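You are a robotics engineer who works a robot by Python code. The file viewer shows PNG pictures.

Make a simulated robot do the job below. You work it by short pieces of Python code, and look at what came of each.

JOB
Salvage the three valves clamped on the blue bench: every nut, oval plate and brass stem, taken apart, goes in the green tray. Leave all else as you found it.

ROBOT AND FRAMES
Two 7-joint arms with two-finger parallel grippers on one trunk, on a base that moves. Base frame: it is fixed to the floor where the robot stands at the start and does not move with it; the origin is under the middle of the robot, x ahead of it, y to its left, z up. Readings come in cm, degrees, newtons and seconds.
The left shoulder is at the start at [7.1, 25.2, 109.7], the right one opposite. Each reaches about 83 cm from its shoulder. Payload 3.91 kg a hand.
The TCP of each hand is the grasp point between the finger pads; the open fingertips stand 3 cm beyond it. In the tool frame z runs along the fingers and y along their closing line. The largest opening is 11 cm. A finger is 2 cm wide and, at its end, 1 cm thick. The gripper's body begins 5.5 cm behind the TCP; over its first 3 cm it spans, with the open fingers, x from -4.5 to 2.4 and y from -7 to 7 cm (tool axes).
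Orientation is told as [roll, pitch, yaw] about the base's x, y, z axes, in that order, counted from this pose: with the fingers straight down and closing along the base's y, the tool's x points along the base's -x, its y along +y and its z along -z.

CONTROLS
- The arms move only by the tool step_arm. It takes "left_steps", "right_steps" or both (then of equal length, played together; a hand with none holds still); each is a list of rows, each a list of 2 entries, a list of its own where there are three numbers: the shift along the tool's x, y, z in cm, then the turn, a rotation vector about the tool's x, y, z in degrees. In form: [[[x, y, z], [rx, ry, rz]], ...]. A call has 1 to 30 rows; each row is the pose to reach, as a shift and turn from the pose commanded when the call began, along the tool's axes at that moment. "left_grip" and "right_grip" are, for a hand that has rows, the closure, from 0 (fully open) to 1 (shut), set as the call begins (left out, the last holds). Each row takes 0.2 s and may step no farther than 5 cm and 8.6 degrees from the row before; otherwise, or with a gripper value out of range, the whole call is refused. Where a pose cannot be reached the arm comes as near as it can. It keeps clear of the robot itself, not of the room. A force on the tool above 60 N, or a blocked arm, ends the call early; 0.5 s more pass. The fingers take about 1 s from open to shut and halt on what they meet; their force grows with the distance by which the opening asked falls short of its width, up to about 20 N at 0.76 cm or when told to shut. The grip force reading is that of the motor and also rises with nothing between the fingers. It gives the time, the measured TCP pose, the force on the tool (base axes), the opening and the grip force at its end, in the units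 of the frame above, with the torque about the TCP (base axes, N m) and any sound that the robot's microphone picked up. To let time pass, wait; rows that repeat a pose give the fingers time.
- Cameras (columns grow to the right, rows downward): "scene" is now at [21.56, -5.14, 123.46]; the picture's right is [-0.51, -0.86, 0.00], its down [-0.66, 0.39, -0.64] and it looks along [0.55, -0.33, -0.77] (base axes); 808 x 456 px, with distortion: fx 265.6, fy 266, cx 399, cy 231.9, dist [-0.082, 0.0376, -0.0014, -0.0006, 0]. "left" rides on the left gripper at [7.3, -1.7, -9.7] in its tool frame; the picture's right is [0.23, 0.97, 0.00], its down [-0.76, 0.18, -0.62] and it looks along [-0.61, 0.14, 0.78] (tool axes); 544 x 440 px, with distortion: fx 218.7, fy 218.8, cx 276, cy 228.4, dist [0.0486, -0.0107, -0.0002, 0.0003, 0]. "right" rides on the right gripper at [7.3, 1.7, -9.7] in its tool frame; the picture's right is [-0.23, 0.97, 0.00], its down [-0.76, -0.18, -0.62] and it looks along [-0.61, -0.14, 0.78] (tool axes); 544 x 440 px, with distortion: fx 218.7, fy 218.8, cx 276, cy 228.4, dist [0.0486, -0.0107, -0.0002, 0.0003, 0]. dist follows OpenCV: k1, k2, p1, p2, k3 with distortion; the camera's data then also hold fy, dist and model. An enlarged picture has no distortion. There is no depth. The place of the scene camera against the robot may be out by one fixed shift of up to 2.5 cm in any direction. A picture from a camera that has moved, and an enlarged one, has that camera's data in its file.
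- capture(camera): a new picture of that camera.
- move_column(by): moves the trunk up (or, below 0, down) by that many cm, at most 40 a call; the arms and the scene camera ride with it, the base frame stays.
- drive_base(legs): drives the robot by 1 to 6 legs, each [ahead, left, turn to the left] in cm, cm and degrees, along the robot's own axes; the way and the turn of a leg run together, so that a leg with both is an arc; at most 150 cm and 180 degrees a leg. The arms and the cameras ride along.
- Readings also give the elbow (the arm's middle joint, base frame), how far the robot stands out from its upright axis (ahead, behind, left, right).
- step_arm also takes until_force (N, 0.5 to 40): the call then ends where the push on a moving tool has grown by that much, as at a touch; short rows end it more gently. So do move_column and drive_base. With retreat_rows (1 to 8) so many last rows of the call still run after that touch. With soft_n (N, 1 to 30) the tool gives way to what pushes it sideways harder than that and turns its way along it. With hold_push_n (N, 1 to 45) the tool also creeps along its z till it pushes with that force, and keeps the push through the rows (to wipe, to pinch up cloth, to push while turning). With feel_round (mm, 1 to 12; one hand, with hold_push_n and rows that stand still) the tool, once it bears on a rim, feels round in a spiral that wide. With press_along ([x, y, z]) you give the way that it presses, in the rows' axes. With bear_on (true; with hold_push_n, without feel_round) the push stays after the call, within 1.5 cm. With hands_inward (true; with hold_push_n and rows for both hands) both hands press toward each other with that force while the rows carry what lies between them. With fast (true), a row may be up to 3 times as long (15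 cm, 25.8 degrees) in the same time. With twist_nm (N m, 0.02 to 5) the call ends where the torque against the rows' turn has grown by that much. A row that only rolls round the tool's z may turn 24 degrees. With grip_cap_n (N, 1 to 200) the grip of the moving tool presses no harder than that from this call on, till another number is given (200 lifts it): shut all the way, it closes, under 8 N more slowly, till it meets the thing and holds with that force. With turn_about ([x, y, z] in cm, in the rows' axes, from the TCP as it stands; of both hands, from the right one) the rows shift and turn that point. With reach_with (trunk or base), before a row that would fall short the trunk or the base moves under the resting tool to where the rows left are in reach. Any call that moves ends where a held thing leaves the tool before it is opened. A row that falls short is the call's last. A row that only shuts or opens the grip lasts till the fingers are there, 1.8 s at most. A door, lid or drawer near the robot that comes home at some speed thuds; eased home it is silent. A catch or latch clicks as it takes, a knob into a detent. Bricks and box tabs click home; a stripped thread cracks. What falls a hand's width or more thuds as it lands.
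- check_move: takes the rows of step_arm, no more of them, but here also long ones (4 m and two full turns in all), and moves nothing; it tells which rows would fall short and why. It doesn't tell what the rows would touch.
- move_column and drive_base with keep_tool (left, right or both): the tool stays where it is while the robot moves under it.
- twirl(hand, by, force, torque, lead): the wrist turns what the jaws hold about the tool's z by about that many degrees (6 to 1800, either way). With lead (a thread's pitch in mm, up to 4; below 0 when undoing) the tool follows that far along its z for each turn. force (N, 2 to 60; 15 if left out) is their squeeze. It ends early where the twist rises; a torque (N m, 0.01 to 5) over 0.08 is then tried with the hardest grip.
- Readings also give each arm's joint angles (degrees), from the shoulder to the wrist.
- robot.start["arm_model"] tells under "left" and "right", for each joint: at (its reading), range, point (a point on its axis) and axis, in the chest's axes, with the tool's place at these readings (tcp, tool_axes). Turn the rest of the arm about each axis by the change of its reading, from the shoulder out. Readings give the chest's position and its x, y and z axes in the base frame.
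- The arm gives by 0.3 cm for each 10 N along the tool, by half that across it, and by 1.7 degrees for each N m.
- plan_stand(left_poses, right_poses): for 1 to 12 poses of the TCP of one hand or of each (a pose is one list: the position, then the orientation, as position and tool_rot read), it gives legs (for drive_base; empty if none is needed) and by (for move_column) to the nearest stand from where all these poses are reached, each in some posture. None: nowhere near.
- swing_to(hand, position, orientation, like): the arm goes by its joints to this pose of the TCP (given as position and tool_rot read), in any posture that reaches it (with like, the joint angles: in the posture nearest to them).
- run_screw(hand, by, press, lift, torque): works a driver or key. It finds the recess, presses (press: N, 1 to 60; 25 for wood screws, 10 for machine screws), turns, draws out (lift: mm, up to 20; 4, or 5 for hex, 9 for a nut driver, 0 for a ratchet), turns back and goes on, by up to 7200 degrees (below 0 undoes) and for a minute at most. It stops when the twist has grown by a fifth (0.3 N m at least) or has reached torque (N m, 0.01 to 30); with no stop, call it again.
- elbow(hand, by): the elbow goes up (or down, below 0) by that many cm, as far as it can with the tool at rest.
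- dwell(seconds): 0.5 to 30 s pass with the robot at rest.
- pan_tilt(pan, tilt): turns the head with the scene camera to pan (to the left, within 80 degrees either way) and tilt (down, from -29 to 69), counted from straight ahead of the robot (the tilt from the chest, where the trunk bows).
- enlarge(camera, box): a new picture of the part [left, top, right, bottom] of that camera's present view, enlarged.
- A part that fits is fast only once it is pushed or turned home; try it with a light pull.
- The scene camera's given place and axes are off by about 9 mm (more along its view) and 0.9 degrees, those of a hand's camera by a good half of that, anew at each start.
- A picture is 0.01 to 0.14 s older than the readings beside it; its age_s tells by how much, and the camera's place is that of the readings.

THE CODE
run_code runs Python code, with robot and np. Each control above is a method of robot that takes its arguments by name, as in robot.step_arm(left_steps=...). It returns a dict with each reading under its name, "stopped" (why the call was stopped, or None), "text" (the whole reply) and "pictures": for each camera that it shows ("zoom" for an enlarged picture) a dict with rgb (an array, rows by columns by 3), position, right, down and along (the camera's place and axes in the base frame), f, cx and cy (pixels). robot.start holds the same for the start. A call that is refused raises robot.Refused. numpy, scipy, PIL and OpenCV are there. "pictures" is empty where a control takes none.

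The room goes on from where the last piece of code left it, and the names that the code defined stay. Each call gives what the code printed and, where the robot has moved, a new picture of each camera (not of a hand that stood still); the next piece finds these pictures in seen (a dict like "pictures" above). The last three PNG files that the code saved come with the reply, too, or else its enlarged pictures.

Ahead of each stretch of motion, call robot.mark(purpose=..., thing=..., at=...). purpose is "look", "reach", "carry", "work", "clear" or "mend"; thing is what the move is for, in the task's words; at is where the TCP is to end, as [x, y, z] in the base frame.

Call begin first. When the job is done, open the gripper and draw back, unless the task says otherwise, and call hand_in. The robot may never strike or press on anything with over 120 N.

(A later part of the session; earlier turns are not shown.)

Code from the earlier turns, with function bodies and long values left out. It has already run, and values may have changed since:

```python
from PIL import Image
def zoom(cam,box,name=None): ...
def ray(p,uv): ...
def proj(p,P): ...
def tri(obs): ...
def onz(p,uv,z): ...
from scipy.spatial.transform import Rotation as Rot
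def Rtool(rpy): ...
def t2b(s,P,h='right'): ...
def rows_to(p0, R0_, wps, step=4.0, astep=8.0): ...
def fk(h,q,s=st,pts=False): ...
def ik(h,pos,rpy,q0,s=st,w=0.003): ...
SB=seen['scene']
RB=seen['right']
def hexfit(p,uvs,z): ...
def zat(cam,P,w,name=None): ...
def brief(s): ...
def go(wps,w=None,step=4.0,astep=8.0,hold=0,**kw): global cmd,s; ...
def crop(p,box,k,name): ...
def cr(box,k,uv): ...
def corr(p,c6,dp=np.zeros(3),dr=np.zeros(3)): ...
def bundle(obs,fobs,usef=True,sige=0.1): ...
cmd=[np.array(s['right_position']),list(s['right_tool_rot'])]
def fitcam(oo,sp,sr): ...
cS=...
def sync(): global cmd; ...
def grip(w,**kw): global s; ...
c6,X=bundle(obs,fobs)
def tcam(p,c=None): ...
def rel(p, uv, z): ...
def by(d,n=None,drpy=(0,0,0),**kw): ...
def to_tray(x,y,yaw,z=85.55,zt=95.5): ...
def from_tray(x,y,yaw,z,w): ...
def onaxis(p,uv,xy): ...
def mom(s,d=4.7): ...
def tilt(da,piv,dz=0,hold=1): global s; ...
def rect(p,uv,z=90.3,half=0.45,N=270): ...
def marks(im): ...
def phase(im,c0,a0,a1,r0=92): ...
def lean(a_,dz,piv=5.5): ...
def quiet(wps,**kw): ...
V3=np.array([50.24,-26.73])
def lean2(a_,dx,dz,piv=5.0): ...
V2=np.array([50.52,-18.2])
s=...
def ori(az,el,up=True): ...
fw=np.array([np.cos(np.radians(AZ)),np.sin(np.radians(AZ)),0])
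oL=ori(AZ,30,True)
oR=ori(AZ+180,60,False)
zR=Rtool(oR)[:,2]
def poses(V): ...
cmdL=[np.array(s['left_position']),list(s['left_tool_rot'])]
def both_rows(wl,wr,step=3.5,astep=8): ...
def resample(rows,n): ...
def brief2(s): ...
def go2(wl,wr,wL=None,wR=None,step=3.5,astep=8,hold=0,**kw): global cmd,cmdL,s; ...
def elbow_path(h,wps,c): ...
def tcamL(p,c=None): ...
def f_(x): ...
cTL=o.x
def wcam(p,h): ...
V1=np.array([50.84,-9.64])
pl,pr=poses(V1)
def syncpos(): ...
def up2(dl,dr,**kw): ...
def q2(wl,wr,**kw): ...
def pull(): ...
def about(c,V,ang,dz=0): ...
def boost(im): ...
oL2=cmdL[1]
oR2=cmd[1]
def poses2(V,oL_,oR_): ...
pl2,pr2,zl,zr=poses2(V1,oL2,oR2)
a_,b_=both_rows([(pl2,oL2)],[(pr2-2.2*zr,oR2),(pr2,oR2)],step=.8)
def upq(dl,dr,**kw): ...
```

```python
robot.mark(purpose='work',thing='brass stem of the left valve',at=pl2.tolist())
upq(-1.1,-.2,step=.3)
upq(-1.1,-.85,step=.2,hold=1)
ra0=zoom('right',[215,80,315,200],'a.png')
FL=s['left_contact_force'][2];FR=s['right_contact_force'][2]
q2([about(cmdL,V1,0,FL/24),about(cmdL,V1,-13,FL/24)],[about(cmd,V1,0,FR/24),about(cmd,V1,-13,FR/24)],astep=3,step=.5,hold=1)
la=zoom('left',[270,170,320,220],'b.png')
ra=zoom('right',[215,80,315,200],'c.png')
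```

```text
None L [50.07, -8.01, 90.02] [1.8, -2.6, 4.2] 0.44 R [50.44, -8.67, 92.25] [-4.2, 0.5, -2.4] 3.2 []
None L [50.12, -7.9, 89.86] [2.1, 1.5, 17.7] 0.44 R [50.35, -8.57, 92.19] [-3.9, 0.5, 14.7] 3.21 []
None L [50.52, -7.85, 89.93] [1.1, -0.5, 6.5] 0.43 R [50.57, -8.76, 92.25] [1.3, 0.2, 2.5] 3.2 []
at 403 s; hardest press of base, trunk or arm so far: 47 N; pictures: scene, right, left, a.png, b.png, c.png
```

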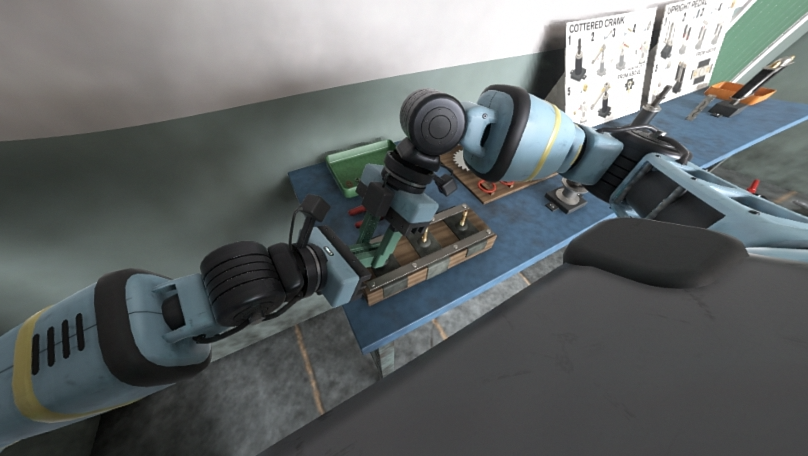

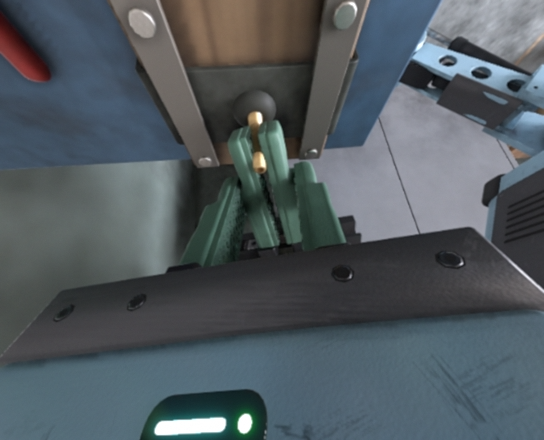

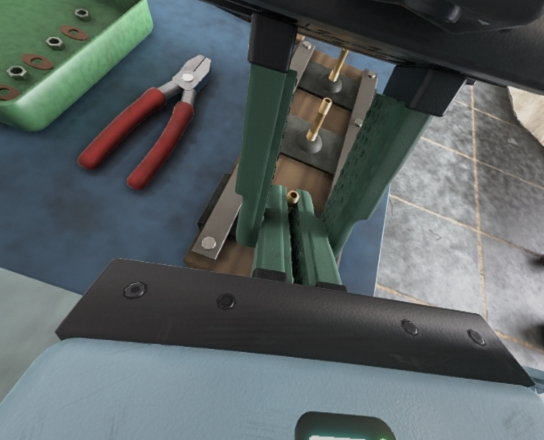

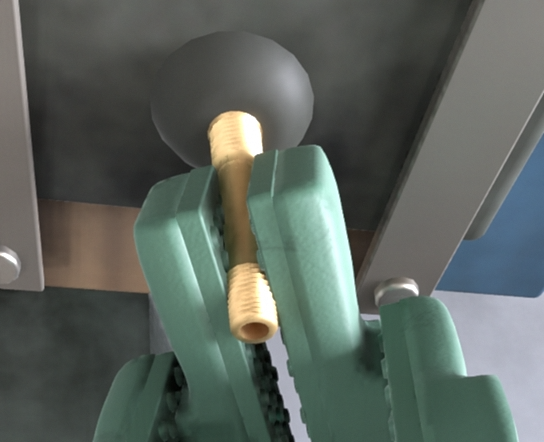

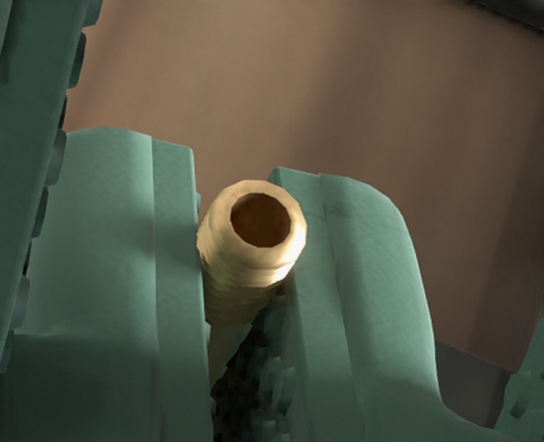

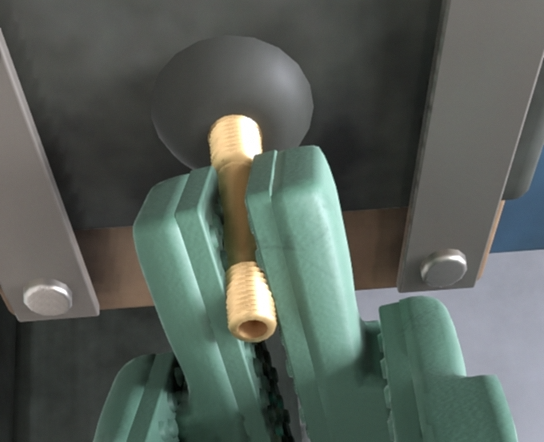

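```python
i1=rect(corr(la,cTL),(260,220),N=400)
print(phase(i1,(200,200),0,360))
Image.fromarray(marks(i1)).save('a.png')
brief2(s)
T=np.zeros(3)
for h in ('left','right'):
    r=(np.r_[V1,88]-s[h+'_position'])/100;T+=np.array(s[h+'_wrist_torque'])-np.cross(r,s[h+'_contact_force'])
print(T)
```

```text
[(12, np.float64(0.06), np.float64(-12.9), array([-1.2, -2.4])), (14, np.float64(0.84), np.float64(-3.2), array([-1.2, -2.4])), (16, np.float64(0.06), np.float64(-1.4), array([-1.2, -2.4]))]
t 402.6 None
  left [50.52, -7.85, 89.93] [-0.4, 60.9, 99.8] [1.1, -0.5, 6.5] [-0.24, -0.07, 0.02] 0.43 19.8 [95.1, 20.5, -82.8, 113.1, -126.6, 37.4, 16.1]
  right [50.57, -8.76, 92.25] [-0.4, -30.1, 100.6] [1.3, 0.2, 2.5] [0.07, 0.01, 0.16] 3.2 19.9 [98.4, 50.8, -65.9, 120.4, 98.5, -77.6, -34.6]
  > hardest press of base, trunk or arm so far: 47 N
  > stops so far: 1
[-0.03  0.04  0.15]
at 403 s; hardest press of base, trunk or arm so far: 47 N; pictures: a.png
```

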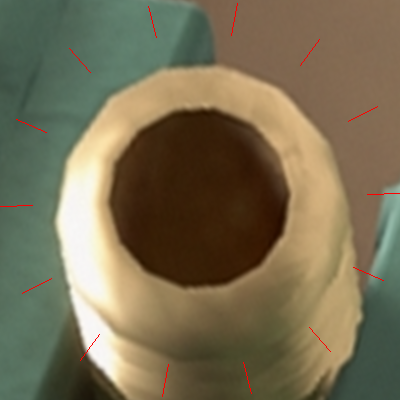

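```python
robot.mark(purpose='work',thing='brass stem of the left valve',at=(pl2+[0,0,2.5]).tolist())
upq(1.15,.6,step=.2,hold=1)
for i in range(8):
    F0=pull();z0=s['left_position'][2]
    if F0<10 or F0>62: break
    upq(.12,.04,step=.06,hold=1)
    if pull()<F0-.5 or s['left_position'][2]>z0+.25 or s['stopped']: break
ra=zoom('right',[215,80,315,200],'b.png')
sa_=zoom('scene',[335,220,415,280],'c.png')
```

```text
None L [50.46, -7.96, 89.92] [-2.2, -5.7, -12.2] 0.44 R [50.63, -8.81, 92.18] [-1.5, -0.2, -8.4] 3.2 []
None L [50.47, -7.97, 89.94] [0.6, -2.8, -13.7] 0.44 R [50.65, -8.81, 92.21] [-3.5, -3.1, -9.3] 3.2 []
None L [50.47, -7.97, 89.95] [-1.4, -2.4, -16.5] 0.44 R [50.75, -8.75, 92.31] [0.2, -2.0, -11.4] 3.2 []
None L [50.47, -7.96, 89.97] [-1.0, -2.7, -17.5] 0.44 R [50.76, -8.75, 92.32] [-1.9, -1.8, -12.4] 3.2 []
None L [50.58, -7.96, 89.91] [-2.2, -1.0, -25.4] 0.44 R [50.77, -8.73, 92.36] [-2.9, -4.2, -10.9] 3.2 []
None L [50.51, -7.89, 90.09] [-3.7, 0.6, -28.4] 0.44 R [50.77, -8.66, 92.47] [-3.5, -0.8, -10.4] 3.2 []
None L [50.59, -7.91, 90.01] [0.0, 1.5, -29.6] 0.44 R [50.69, -8.74, 92.57] [-4.8, -1.6, -10.5] 3.2 []
None L [50.55, -7.89, 90.21] [0.4, 1.4, -31.7] 0.44 R [50.7, -8.71, 92.54] [-3.3, -3.3, -8.7] 3.2 []
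None L [50.56, -7.92, 90.34] [-0.3, 3.3, -31.8] 0.45 R [50.66, -8.68, 92.65] [-2.5, -3.1, -8.5] 3.21 []
at 412 s; hardest press of base, trunk or arm so far: 47 N; pictures: scene, right, left, b.png, c.png
```

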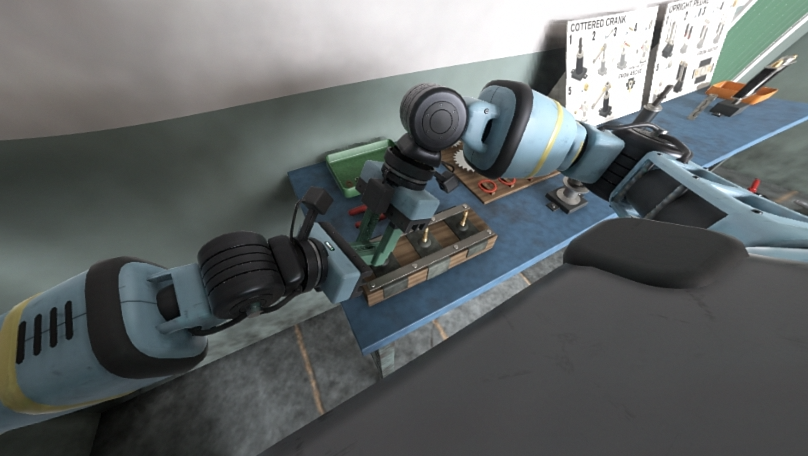

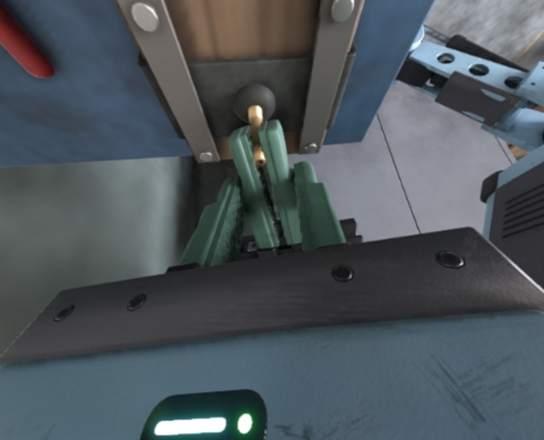

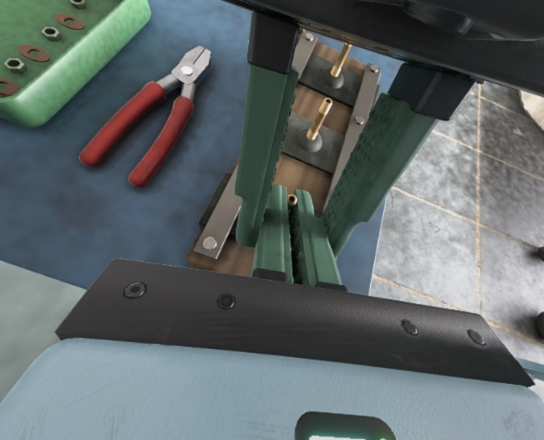

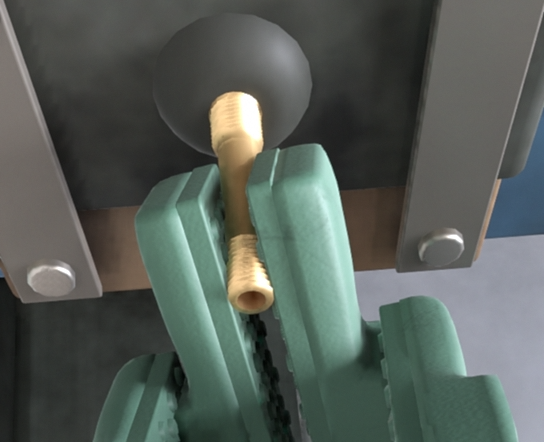

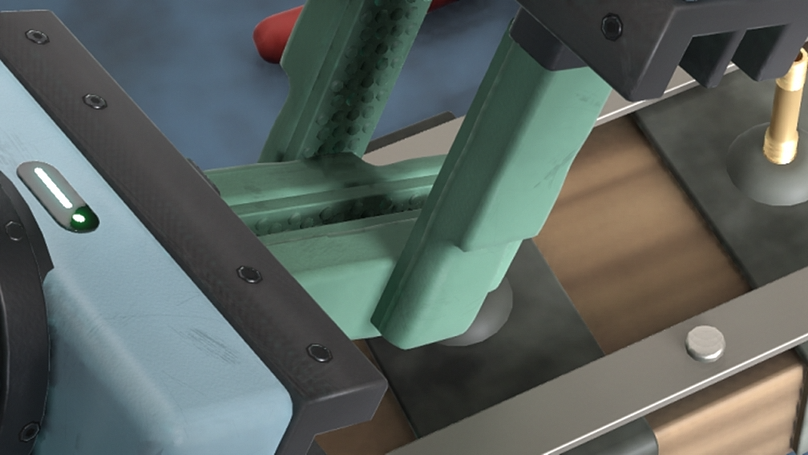

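```python
robot.mark(purpose='mend',thing='brass stem of the left valve',at=pl2.tolist())
upq(-1.3,-.4,step=.4)
q2([(cmdL[0],oL)],[(cmd[0],oR)],wL=1.3,wR=4.6)
syncpos()
side=np.array([-fw[1],fw[0],0])
def poses3(V,oL_,oR_,sg=1):
    zl=Rtool(oL_)[:,2];zr=Rtool(oR_)[:,2];f_=np.r_[zl[:2],0]/np.linalg.norm(zl[:2]);sd=np.array([-f_[1],f_[0],0])*sg
    TL=np.r_[V,87.95]+.7*f_;TR=TL-.8*zl+.6*zr+2.41*sd
    return TL-3*zl,TR-3*zr,zl,zr,sd
pl3,pr3,zl,zr,sd=poses3(V1,oL,oR)
q2(None,[(cmd[0]-2.8*zr,oR)],step=1.4)
q2([(pl3,oL)],[(pr3+1.0*sd-4.3*zr,oR)],step=1.0,wR=0)
q2([(pl3,oL)],[(pr3+.8*sd,oR)],wL=0,step=.9)
la=zoom('left',[215,125,385,290],'a.png')
ra=zoom('right',[190,90,360,240],'b.png')
sa_=zoom('scene',[335,220,415,280],'c.png')
```

```text
None L [50.46, -7.84, 90.28] [3.5, 2.3, -7.4] 0.44 R [50.64, -8.56, 92.66] [-3.5, -1.0, 0.6] 3.2 []
None L [50.51, -7.89, 90.28] [0.0, 0.4, 0.0] 1.33 R [50.68, -8.57, 92.68] [-0.7, -0.3, 0.6] 4.65 []
None L [50.48, -7.79, 90.2] [-0.1, -0.4, 0.8] 1.33 R [50.89, -10.06, 94.93] [0.4, -0.2, 1.3] 4.65 []
None L [50.62, -7.69, 89.3] [-1.0, -0.3, 2.0] 1.32 R [54.58, -12.33, 93.96] [-0.4, -1.2, 0.1] 0.0 []
None L [50.57, -7.69, 89.3] [-2.3, 0.0, 1.2] 0.61 R [54.17, -10.18, 90.17] [0.2, 0.0, -0.2] 0.0 []
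at 418 s; hardest press of base, trunk or arm so far: 47 N; pictures: scene, right, left, a.png, b.png, c.png
```

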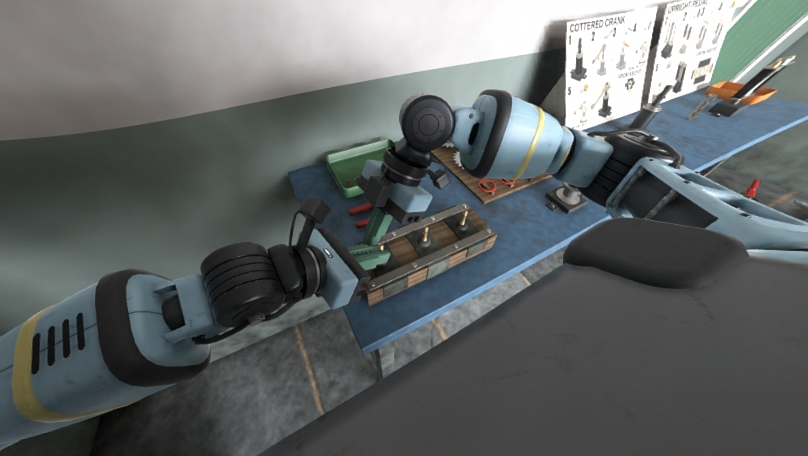

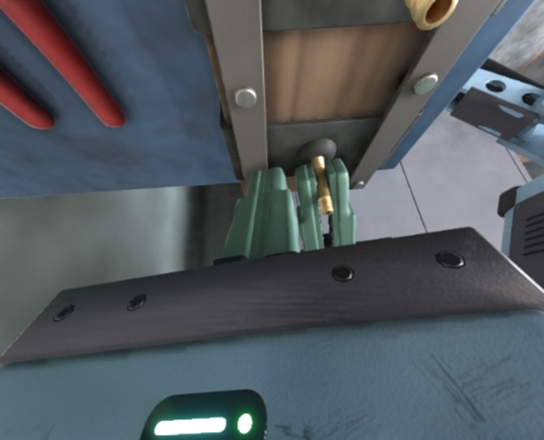

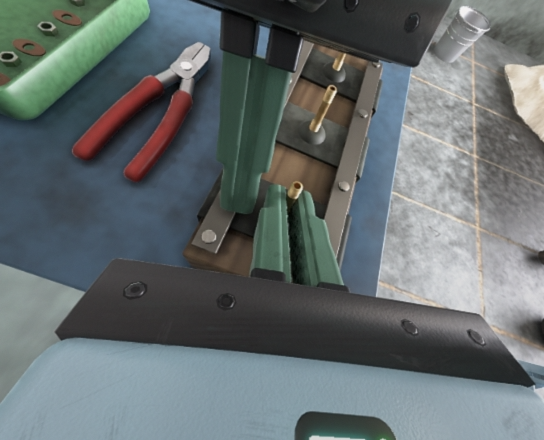

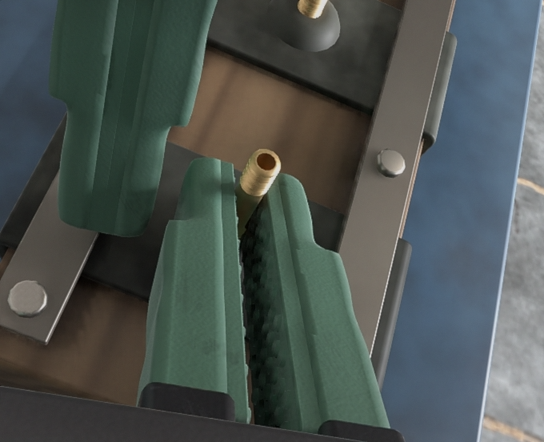

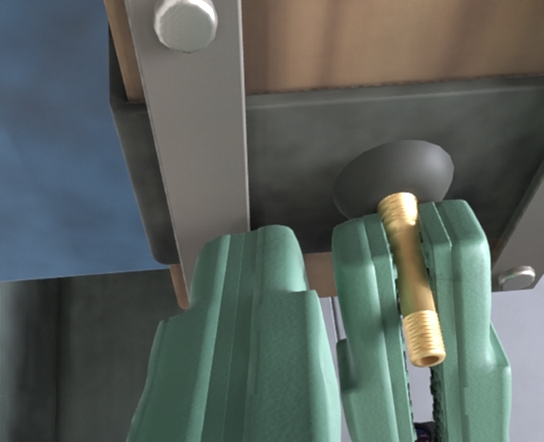

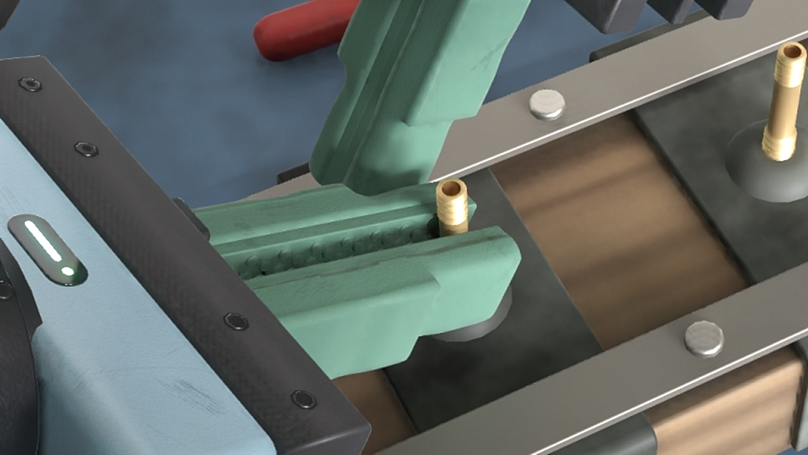

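```python
def mv(dl,dr,**kw): q2([(cmdL[0]+dl,cmdL[1])],[(cmd[0]+dr,cmd[1])],**kw)
FLv=lambda:np.array(s['left_contact_force']);FRv=lambda:np.array(s['right_contact_force'])
Z=np.array([0,0,1.])
robot.mark(purpose='work',thing='brass stem of the left valve',at=(pl3+[0,0,2.5]).tolist())
mv(.9*sd+.5*Z,-1.9*sd+.15*Z,step=.3,hold=1)
for i in range(3):
    eR=52-FRv()@sd;eL=38+FLv()@sd
    if s['stopped'] or (abs(eR)<3 and abs(eL)<4): break
    mv(np.clip(eL/26,-.7,.7)*sd,-np.clip(eR/26,-.7,.7)*sd,step=.25,hold=1)
ra0=zoom('right',[190,90,360,240],'a.png')
sa_=zoom('scene',[335,220,415,280],'c.png')
```

```text
None L [50.61, -7.71, 89.33] [-19.0, -1.1, -8.1] 0.55 R [52.84, -10.62, 90.32] [15.6, 5.2, -4.9] 0.0 []
None L [50.66, -7.72, 89.34] [-35.0, -2.5, -9.7] 0.55 R [52.59, -10.77, 90.44] [29.5, 8.1, -6.0] 0.0 []
None L [50.65, -7.71, 89.34] [-39.6, -2.0, -6.9] 0.53 R [52.53, -10.64, 90.34] [44.4, 13.0, -8.0] 0.0 []
None L [50.65, -7.71, 89.34] [-37.6, -4.1, -6.4] 0.52 R [52.52, -10.63, 90.36] [46.4, 15.5, -8.2] 0.0 []
at 422 s; hardest press of base, trunk or arm so far: 47 N; pictures: scene, right, a.png, c.png
```

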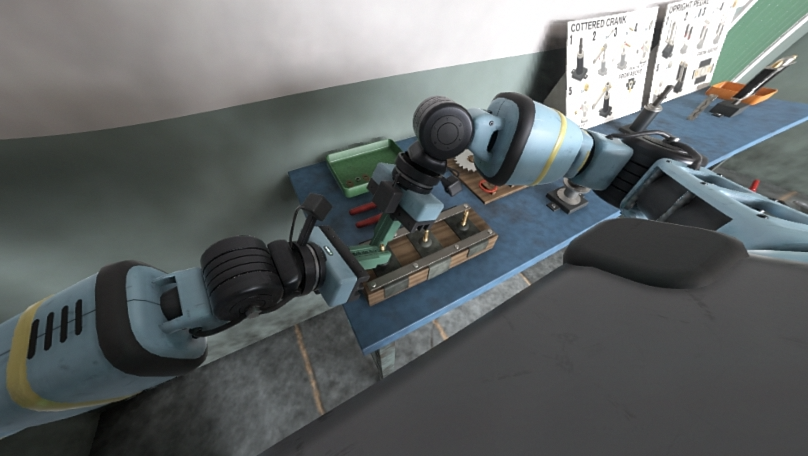

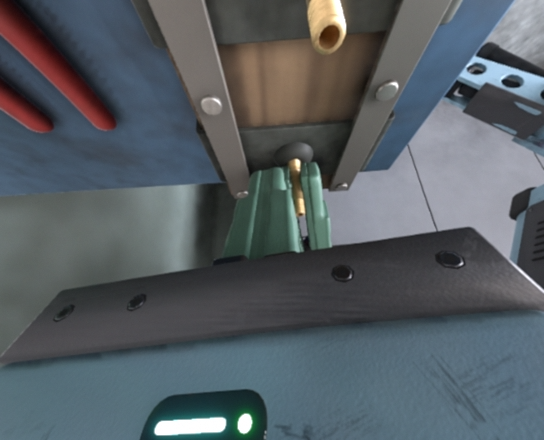

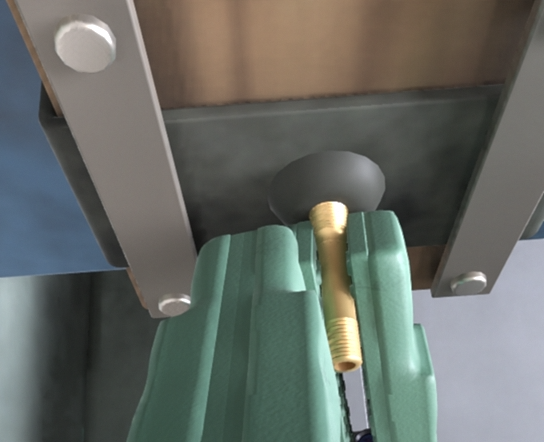

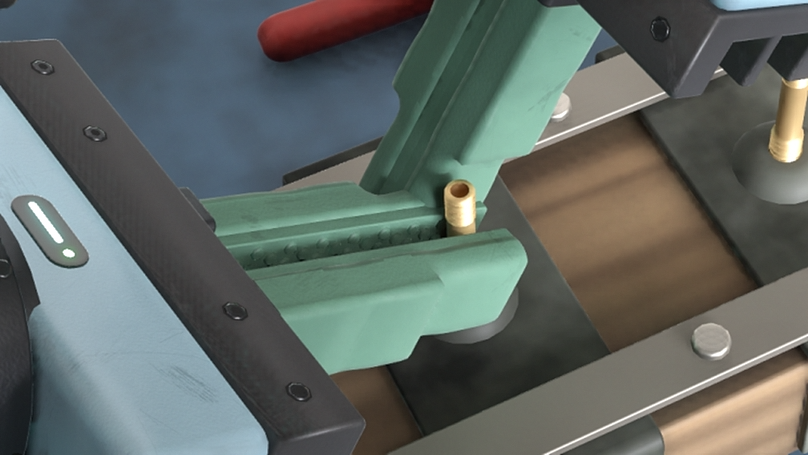

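```python
mv(.9*Z-.1*sd,-.15*sd+.08*Z,step=.2,hold=1)
for i in range(7):
    F0=pull();z0=s['left_position'][2]
    if F0<12 or s['stopped']: break
    nL=np.linalg.norm(FLv());nR=np.linalg.norm(FRv())
    mv(.15*Z-(.15 if nL>52 else 0)*sd,-np.clip((55.5-nR)/35,-.1,.1)*sd+.02*Z,step=.08,hold=1)
    if pull()<F0-.5 or s['left_position'][2]>z0+.25: break
ra0=zoom('right',[190,90,360,240],'a.png')
sa_=zoom('scene',[335,220,415,280],'c.png')
```

```text
None L [50.54, -7.68, 89.34] [-37.8, -4.7, -23.0] 0.52 R [52.58, -10.68, 90.38] [52.3, 17.4, -9.0] 0.0 []
None L [50.54, -7.69, 89.35] [-36.2, -4.6, -25.4] 0.52 R [52.58, -10.66, 90.4] [48.9, 18.5, -8.3] 0.0 []
None L [50.54, -7.69, 89.36] [-38.0, -7.8, -27.2] 0.52 R [52.45, -10.62, 90.45] [49.8, 19.3, -7.4] 0.0 []
None L [50.54, -7.71, 89.38] [-36.8, -7.2, -30.9] 0.52 R [52.44, -10.6, 90.48] [52.4, 19.4, -7.6] 0.0 []
None L [50.55, -7.71, 89.39] [-37.5, -7.5, -29.8] 0.52 R [52.56, -10.58, 90.56] [50.8, 21.7, -6.0] 0.0 []
at 427 s; hardest press of base, trunk or arm so far: 47 N; pictures: scene, a.png, c.png
```

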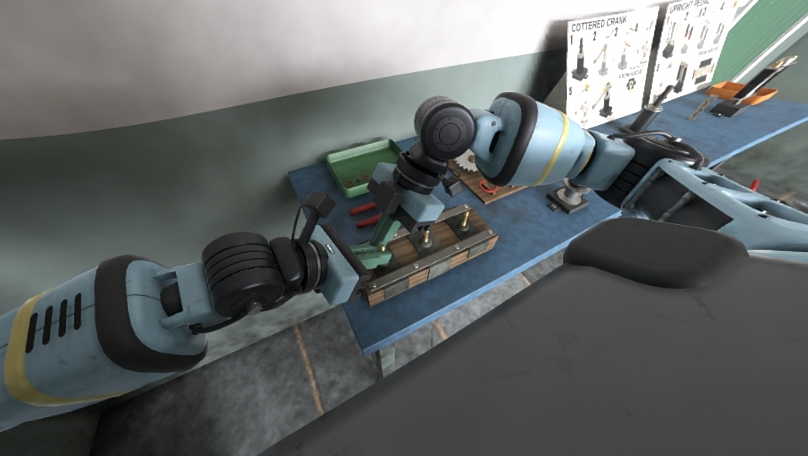

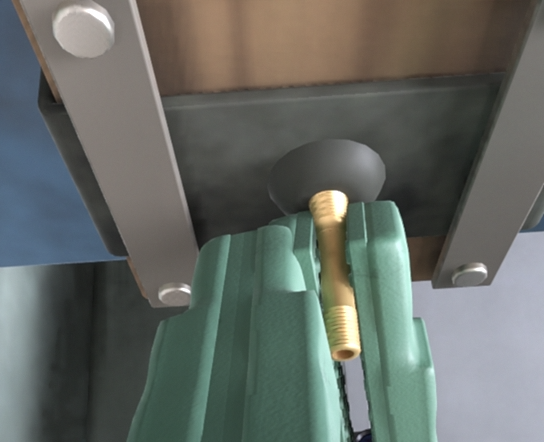

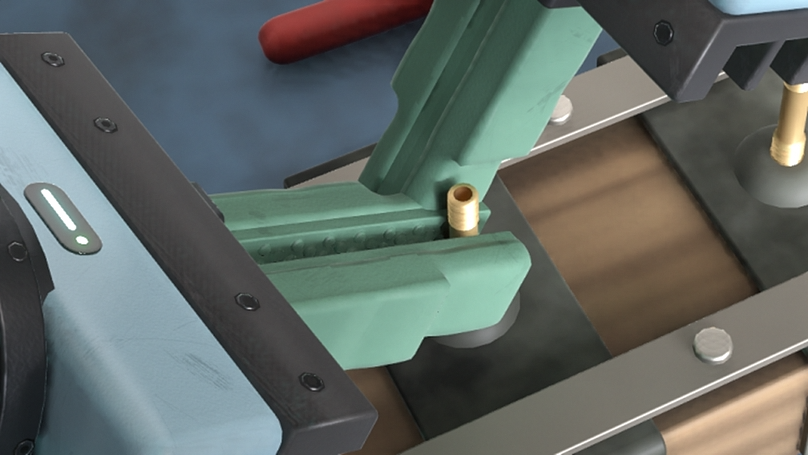

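```python
mv(.4*Z-.1*sd,.2*zr,step=.14,hold=1)
for i in range(7):
    z0=s['left_position'][2]
    if pull()<12 or s['stopped'] or z0>89.9: break
    nL=np.linalg.norm(FLv());nR=np.linalg.norm(FRv())
    mv(.18*Z-(.17 if nL>51 else 0)*sd,-np.clip((55.5-nR)/45,-.1,.1)*sd,step=.1,hold=1)
ra0=zoom('right',[190,90,360,240],'a.png')
sa_=zoom('scene',[335,220,415,280],'c.png')
```

```text
None L [50.58, -7.69, 89.4] [-35.5, -9.8, -40.4] 0.52 R [52.56, -10.54, 90.61] [47.1, 20.1, -0.1] 0.0 []
None L [50.56, -7.71, 89.43] [-32.6, -11.2, -41.9] 0.52 R [52.55, -10.55, 90.69] [52.9, 23.3, -0.2] 0.0 []
stopped in row 2 (right hand): the force on the tool passed its limit at 62 N (the readings are from after the stop) (hand on the other arm); the commanded pose is now the measured one L [50.53, -7.71, 89.44] [1.8, -1.8, -1.5] 0.56 R [52.77, -10.46, 90.82] [13.8, 4.1, -3.9] 0.0 ['stopped in row 2 (right hand): the force on the tool passed its limit at 62 N (the readings are from after the stop) (hand on the other arm); the commanded pose is now the measured one']
at 429 s; hardest force stop 62 N; hardest press of base, trunk or arm so far: 47 N; pictures: scene, right, a.png, c.png
```

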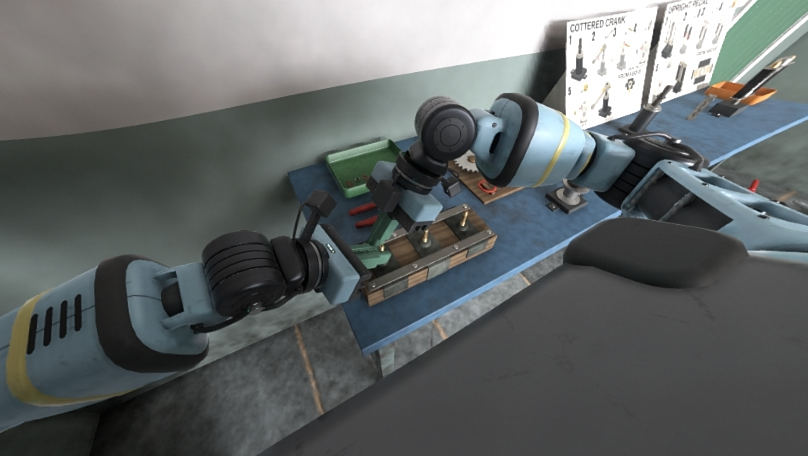

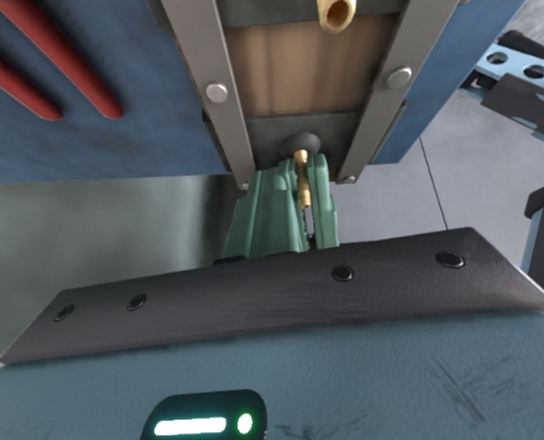

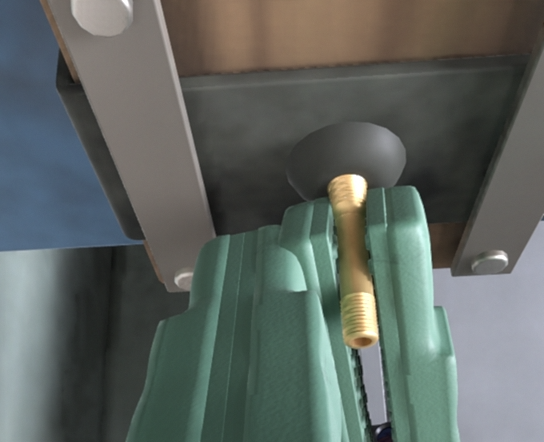

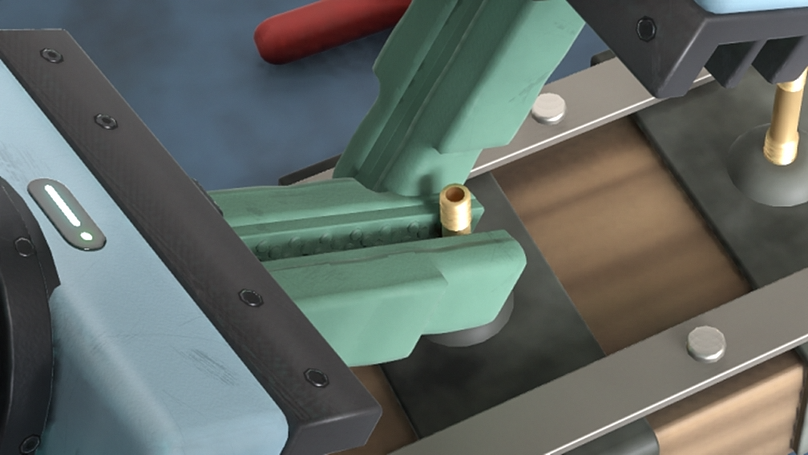

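```python
brief2(s)
print('hub',tri([(corr(RB,c6),(100,187)),(corr(SB,cS),(587,168))]),onz(corr(RB,c6),(160,158),82.5),onz(corr(RB,c6),(237,207),84))
oL3=ori(-80,52,True);oR3=ori(100,48,False)
def poses4(V,oL_,oR_):
    zl=Rtool(oL_)[:,2];zr=Rtool(oR_)[:,2];f_=np.r_[zl[:2],0]/np.linalg.norm(zl[:2])
    TL=np.r_[V,87.7]+.5*f_;TR=TL-3.3*zl+.6*zr
    return TL-3*zl,TR-3*zr,zl,zr
for V in (V3,V2):
    pl4,pr4,zl4,zr4=poses4(V,oL3,oR3)
    q,e=ik('left',pl4,oL3,np.array(s['left_joint angles']),s=s);print(q.round(0),round(e,2),fk('left',q,s,True)[2][[3,5]].ravel())
    q,e=ik('right',pr4,oR3,np.array(s['right_joint angles']),s=s);print(q.round(0),round(e,2),fk('right',q,s,True)[2][[3,5]].ravel())
    print('Rcam',pr4+Rtool(oR3)@[7.3,1.7,-9.7],'Lcorner',pl4+Rtool(oL3)@[-4.5,0,-5.5],'Lcam',pl4+Rtool(oL3)@[7.3,-1.7,-9.7],'Rcorner',pr4+Rtool(oR3)@[-4.5,0,-5.5],pr4+Rtool(oR3)@[-4.5,0,-8.5])
cmdL=[np.array(s['left_position']),list(s['left_tool_rot'])];sync()
pl4,pr4,zl4,zr4=poses4(V3,oL3,oR3)
wl=[(cmdL[0]+[0,0,4.6],ori(-80,36)),(cmdL[0]+[0,-5,6.5],oL3),(pl4+[0,1.5,5.5],oL3),(pl4-1.5*zl4+[0,0,.5],oL3)]
wr=[(cmd[0]+[.8,-3,5.5],oR),(cmd[0]+[0,-11,6.5],oR3),(pr4-3*zr4+[0,-1,4],oR3),(pr4-3.2*zr4+[0,0,1.2],oR3)]
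print(elbow_path('left',wl,cmdL)[:,1].max())
a_=rows_to(cmdL[0],Rtool(cmdL[1]),wl,2.5,6);b_=rows_to(cmd[0],Rtool(cmd[1]),wr,2.5,6);n=max(len(a_),len(b_));a_=resample(a_,n);b_=resample(b_,n)
print(robot.check_move(left_steps=a_,right_steps=b_)['text'])
def pt(c,row,P): return c[0]+Rtool(c[1])@(np.array(row[0])+Rot.from_rotvec(np.radians(row[1])).as_matrix()@P)
for ra_,rb_ in zip(a_,b_): print(pt(cmdL,ra_,[0,0,3]),pt(cmd,rb_,[0,0,3]),round(min(np.linalg.norm((pt(cmdL,ra_,[7.3,0,-9.7])-pt(cmd,rb_,[-4.5,0,z_]))[1:]) for z_ in np.arange(-16,-5,1.5)),1))
```

```text
t 429.4 stopped in row 2 (right hand): the force on the tool passed its limit at 62 N (the readings are from after the stop) (hand on the other arm); the commanded pose is now the measured one
  left [50.53, -7.71, 89.44] [0.1, 56.6, 98.4] [1.8, -1.8, -1.5] [0.05, -0.45, 0.13] 0.56 19.9 [98.2, 19.7, -84.2, 112.1, -121.1, 40.2, 13.4]
  right [52.77, -10.46, 90.82] [-5.2, -31.0, 99.2] [13.8, 4.1, -3.9] [-0.01, -0.12, -0.23] 0.0 0.1 [95.1, 54.1, -64.5, 120.0, 94.2, -73.3, -36.8]
  > hardest press of base, trunk or arm so far: 47 N
  > stops so far: 2, the hardest at 62 N
  > stopped in row 2 (right hand): the force on the tool passed its limit at 62 N (the readings are from after the stop) (hand on the other arm); the commanded pose is now the measured one
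hub (array([ 45.45, -55.19,  93.55]), [0.03, 0.03]) [ 46.48 -52.15  82.5 ] [ 58.16 -42.01  84.  ]
[ 108.  -19.  -85.   73. -112.   58.   13.] 0.0 [ 45.43  16.83 103.11  47.97 -13.87 105.03]
[ 88.  78. -59. 110. 124. -78. -74.] 0.0 [ 24.38 -52.14 105.81  52.46 -39.32 106.21]
Rcam [ 50.65 -38.83  94.41] Lcorner [ 48.8  -18.58  91.63] Lcam [ 51.64 -24.89 102.2 ] Rcorner [ 50.31 -27.13  99.18] [ 50.66 -29.11 101.41]
[ 108.   -3.  -86.   93. -112.   58.   17.] 0.0 [ 47.91  25.45 102.91  48.26  -5.34 105.03]
[ 88.  68. -58. 116. 116. -73. -59.] 0.0 [ 28.85 -50.09 103.13  52.73 -30.79 106.21]
Rcam [ 50.93 -30.3   94.41] Lcorner [ 49.08 -10.05  91.63] Lcam [ 51.92 -16.36 102.2 ] Rcorner [ 50.59 -18.6   99.18] [ 50.94 -20.58 101.41]
38.463482751717166
left hand would fall short: row 13 (row 13: the arm would meet the robot's body; short by 0.4 cm and 0.0 degrees; no clear posture reaches the last pose from here; it does with the base -7.1 cm ahead and -7.1 to the left; it does with the tool turned by [-18.0, -20.0, 13.0] degrees about the base axes; with reach_with the robot looks for a place from which the rows are in reach)
[ 50.92 -10.15  89.86] [52.96 -9.92 90.08] 7.4
[ 50.95 -10.11  91.93] [ 53.14 -10.95  91.9 ] 8.2
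[ 50.93 -11.25  92.59] [ 53.31 -11.98  93.72] 6.7
[ 50.9  -12.62  92.99] [ 53.09 -13.85  94.05] 6.8
[ 50.87 -13.97  93.4 ] [ 52.86 -15.72  94.39] 6.9
[ 50.79 -15.73  93.54] [ 52.64 -17.6   94.74] 6.9
[ 50.7  -17.8   93.47] [ 52.42 -19.48  95.09] 7.0
[ 50.6  -19.87  93.4 ] [ 51.88 -21.56  95.34] 6.8
[ 50.5  -21.93  93.33] [ 51.34 -23.64  95.59] 6.7
[ 50.41 -24.    93.26] [ 50.8  -25.72  95.84] 6.6
[ 50.31 -25.77  92.91] [ 50.25 -27.8   96.08] 6.7
[ 50.24 -26.04  91.14] [ 50.26 -27.37  94.76] 5.9
[ 50.17 -26.31  89.38] [ 50.28 -26.93  93.43] 5.1
at 429 s; hardest press of base, trunk or arm so far: 47 N; pictures: scene
```

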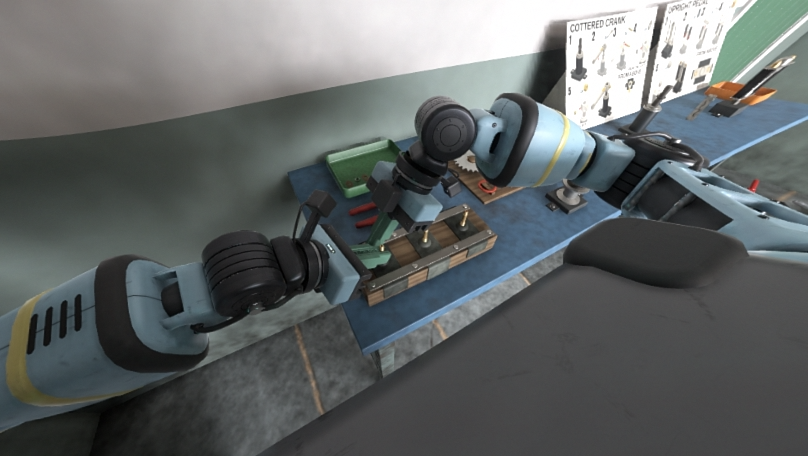

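```python
def plan4(V,az,eL,eR):
    a=ori(az,eL,True);b=ori(az+180,eR,False);pl4,pr4,zl4,zr4=poses4(V,a,b)
    wl=[(cmdL[0]+[0,0,4.6],ori(-80,36)),(pl4+[0,1.5,5.5],a),(pl4,a),(pl4,a)]
    wr=[(cmd[0]+[.8,-3,5.5],oR),(pr4-3*zr4+[0,-2,4],b),(pr4-3*zr4+[0,-2,2],b),(pr4,b)]
    a_=rows_to(cmdL[0],Rtool(cmdL[1]),wl,50,90);b_=rows_to(cmd[0],Rtool(cmd[1]),wr,50,90)
    return robot.check_move(left_steps=a_,right_steps=b_)['text'][:230]
for V in (V2,V3):
    for az,eL,eR in ((-80,52,48),(-65,52,48),(-65,50,42),(-55,45,45)):
        print(V,az,eL,eR,plan4(V,az,eL,eR))
```

```text
[ 50.52 -18.2 ] -80 52 48 every row is in reach
[ 50.52 -18.2 ] -65 52 48 every row is in reach
[ 50.52 -18.2 ] -65 50 42 every row is in reach
[ 50.52 -18.2 ] -55 45 45 every row is in reach
[ 50.24 -26.73] -80 52 48 left hand would fall short: row 3, 4 (row 3: the arm would meet the robot's body; short by 5.4 cm and 0.0 degrees; no clear posture reaches the last pose from here; it does with the base 7.1 cm ahead and -7.1 to the left; it does 
[ 50.24 -26.73] -65 52 48 left hand would fall short: row 2, 3, 4 (row 2: the arm would meet the robot's body; short by 0.9 cm and 1.0 degrees; no clear posture reaches the last pose from here; it does with the base 7.1 cm ahead and -7.1 to the left; with 
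[ 50.24 -26.73] -65 50 42 left hand would fall short: row 2, 3, 4 (row 2: the arm would meet the robot's body; short by 0.4 cm and 0.0 degrees; no clear posture reaches the last pose from here; it does with the base 7.1 cm ahead and -7.1 to the left; with 
[ 50.24 -26.73] -55 45 45 left hand would fall short: row 2, 3, 4 (row 2: the arm would meet the robot's body; short by 0.5 cm and 1.0 degrees; no clear posture reaches the last pose from here; it does with the base 0.0 cm ahead and -10.0 to the left; it d
at 429 s; hardest press of base, trunk or arm so far: 47 N; pictures: scene
```

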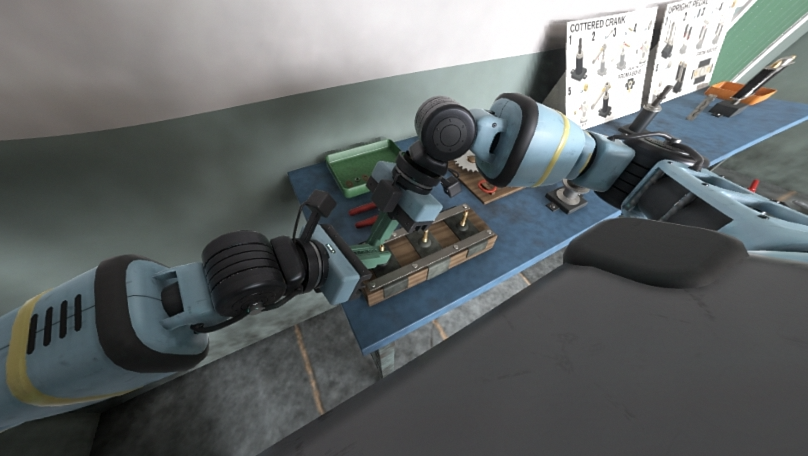

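```python
robot.mark(purpose='clear',thing='brass stem of the left valve',at=(cmdL[0]+[0,0,6]).tolist())
q2([(cmdL[0],cmdL[1])],[(cmd[0]+1.0*sd,cmd[1])],wL=2.2,step=.4)
pl4,pr4,zl4,zr4=poses4(V1,oL3,oR3)
go2([(cmdL[0]+[0,0,4.2],ori(-80,38)),(pl4+[0,0,6],oL3)],[(cmd[0]+[0,-2.5,5],oR),(pr4-3*zr4+[0,-2,5],oR3)],wR=5.2,step=2,astep=5)
robot.mark(purpose='reach',thing='brass stem of the middle valve',at=poses4(V2,oL3,oR3)[0].tolist())
s=robot.drive_base(legs=[[0,-9,0]]);brief2(s);print(s['robot x, y, heading'])
la=zoom('left',[225,100,365,213],'a.png')
```

```text
None L [50.02, -7.82, 89.53] [-3.1, -0.1, -0.1] 2.05 R [53.35, -10.36, 90.92] [5.1, 0.6, -0.1] 0.0 []
t 431.6 stopped in row 5 (right hand): the force on the tool passed its limit at 83 N (the readings are from after the stop) (hand on the other arm); the commanded pose is now the measured one
  left [48.81, -8.88, 93.84] [0.7, 52.1, 97.9] [-1.7, 2.0, -1.9] [0.05, 0.03, 0.01] 2.13 0.1 [104.8, 16.1, -82.1, 113.6, -115.3, 48.3, 17.1]
  right [53.95, -12.11, 95.87] [-1.7, -30.7, 98.5] [1.5, -2.9, 0.7] [-0.02, -0.04, -0.01] 4.58 0.1 [100.5, 52.9, -61.0, 114.4, 102.8, -81.8, -38.9]
  > hardest press of base, trunk or arm so far: 47 N
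  > stops so far: 3, the hardest at 83 N
  > stopped in row 5 (right hand): the force on the tool passed its limit at 83 N (the readings are from after the stop) (hand on the other arm); the commanded pose is now the measured one
t 433.4 None
  left [48.76, -18.02, 93.93] [1.0, 52.2, 98.2] [-4.3, 2.1, -1.2] [0.03, 0.03, -0.01] 2.05 0.0 [104.7, 16.2, -82.0, 113.7, -115.4, 48.3, 17.3]
  right [53.9, -21.31, 95.72] [-1.1, -31.0, 98.4] [4.4, -3.1, 2.6] [-0.02, -0.03, -0.04] 4.39 0.1 [100.4, 52.9, -60.9, 114.2, 103.4, -82.0, -39.2]
  > hardest press of base, trunk or arm so far: 47 N
  > stops so far: 3, the hardest at 83 N
[8.36, -3.77, -0.1]
at 433 s; hardest force stop 83 N; hardest press of base, trunk or arm so far: 47 N; pictures: scene, right, left, a.png
```

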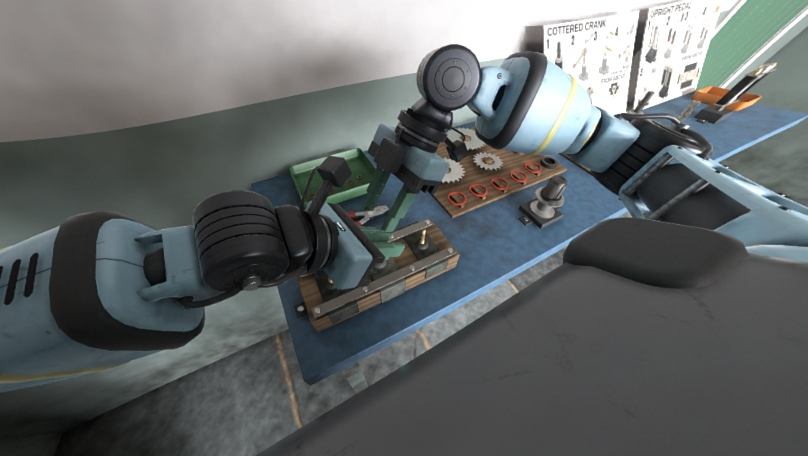

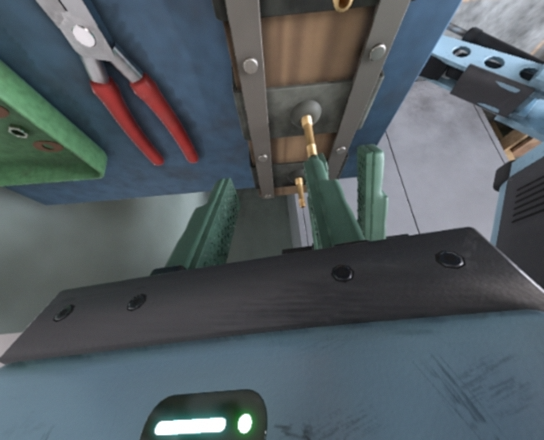

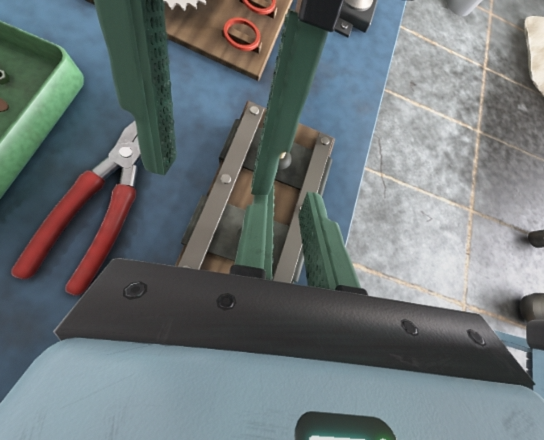

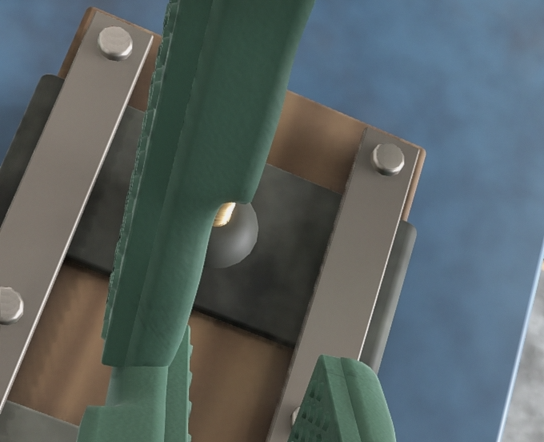

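```python
cmdL=[np.array(s['left_position']),list(s['left_tool_rot'])];sync()
pl4,pr4,zl4,zr4=poses4(V2,oL3,oR3)
robot.mark(purpose='mend',thing='brass stem of the middle valve',at=(pr4-9*zr4).tolist())
go2(None,[(cmd[0]-3*zR,cmd[1]),(pr4-9*zr4+[0,-1,0],oR3)],step=1.2,astep=5)
assert not s['stopped']
robot.mark(purpose='reach',thing='brass stem of the middle valve',at=pl4.tolist())
go2([(pl4+[0,1.5,5],ori(-80,48)),(pl4-3.2*zl4+[0,0,.7],oL3)],None,step=1.2,astep=5,wL=2.4)
la=zoom('left',[225,120,345,217],'a.png')
ra=zoom('right',[200,40,340,200],'b.png')
```

```text
t 434.9 None
  left [48.93, -17.98, 93.92] [0.8, 52.2, 97.9] [0.1, 0.6, 0.1] [0.03, 0.0, 0.01] 2.16 0.0 [104.7, 16.1, -82.0, 113.5, -115.5, 48.2, 17.2]
  right [51.41, -25.17, 98.71] [0.2, -42.2, 100.0] [0.1, 0.5, 0.5] [0.02, 0.0, -0.04] 4.53 0.0 [95.1, 62.1, -53.5, 114.9, 117.8, -80.2, -49.5]
  > hardest press of base, trunk or arm so far: 47 N
  > stops so far: 3, the hardest at 83 N
t 436.3 None
  left [50.03, -15.03, 93.29] [-0.4, 38.3, 99.8] [-0.5, -0.4, 0.5] [-0.04, 0.0, 0.0] 2.46 0.0 [111.0, 15.8, -83.3, 112.0, -107.7, 60.4, 17.6]
  right [51.44, -25.14, 98.72] [0.3, -42.1, 100.1] [-0.5, 0.1, -0.3] [0.0, -0.02, 0.03] 4.53 0.1 [95.2, 62.0, -53.5, 114.9, 117.8, -80.2, -49.4]
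  > hardest press of base, trunk or arm so far: 47 N
  > stops so far: 3, the hardest at 83 N
at 436 s; hardest press of base, trunk or arm so far: 47 N; pictures: scene, right, left, a.png, b.png
```

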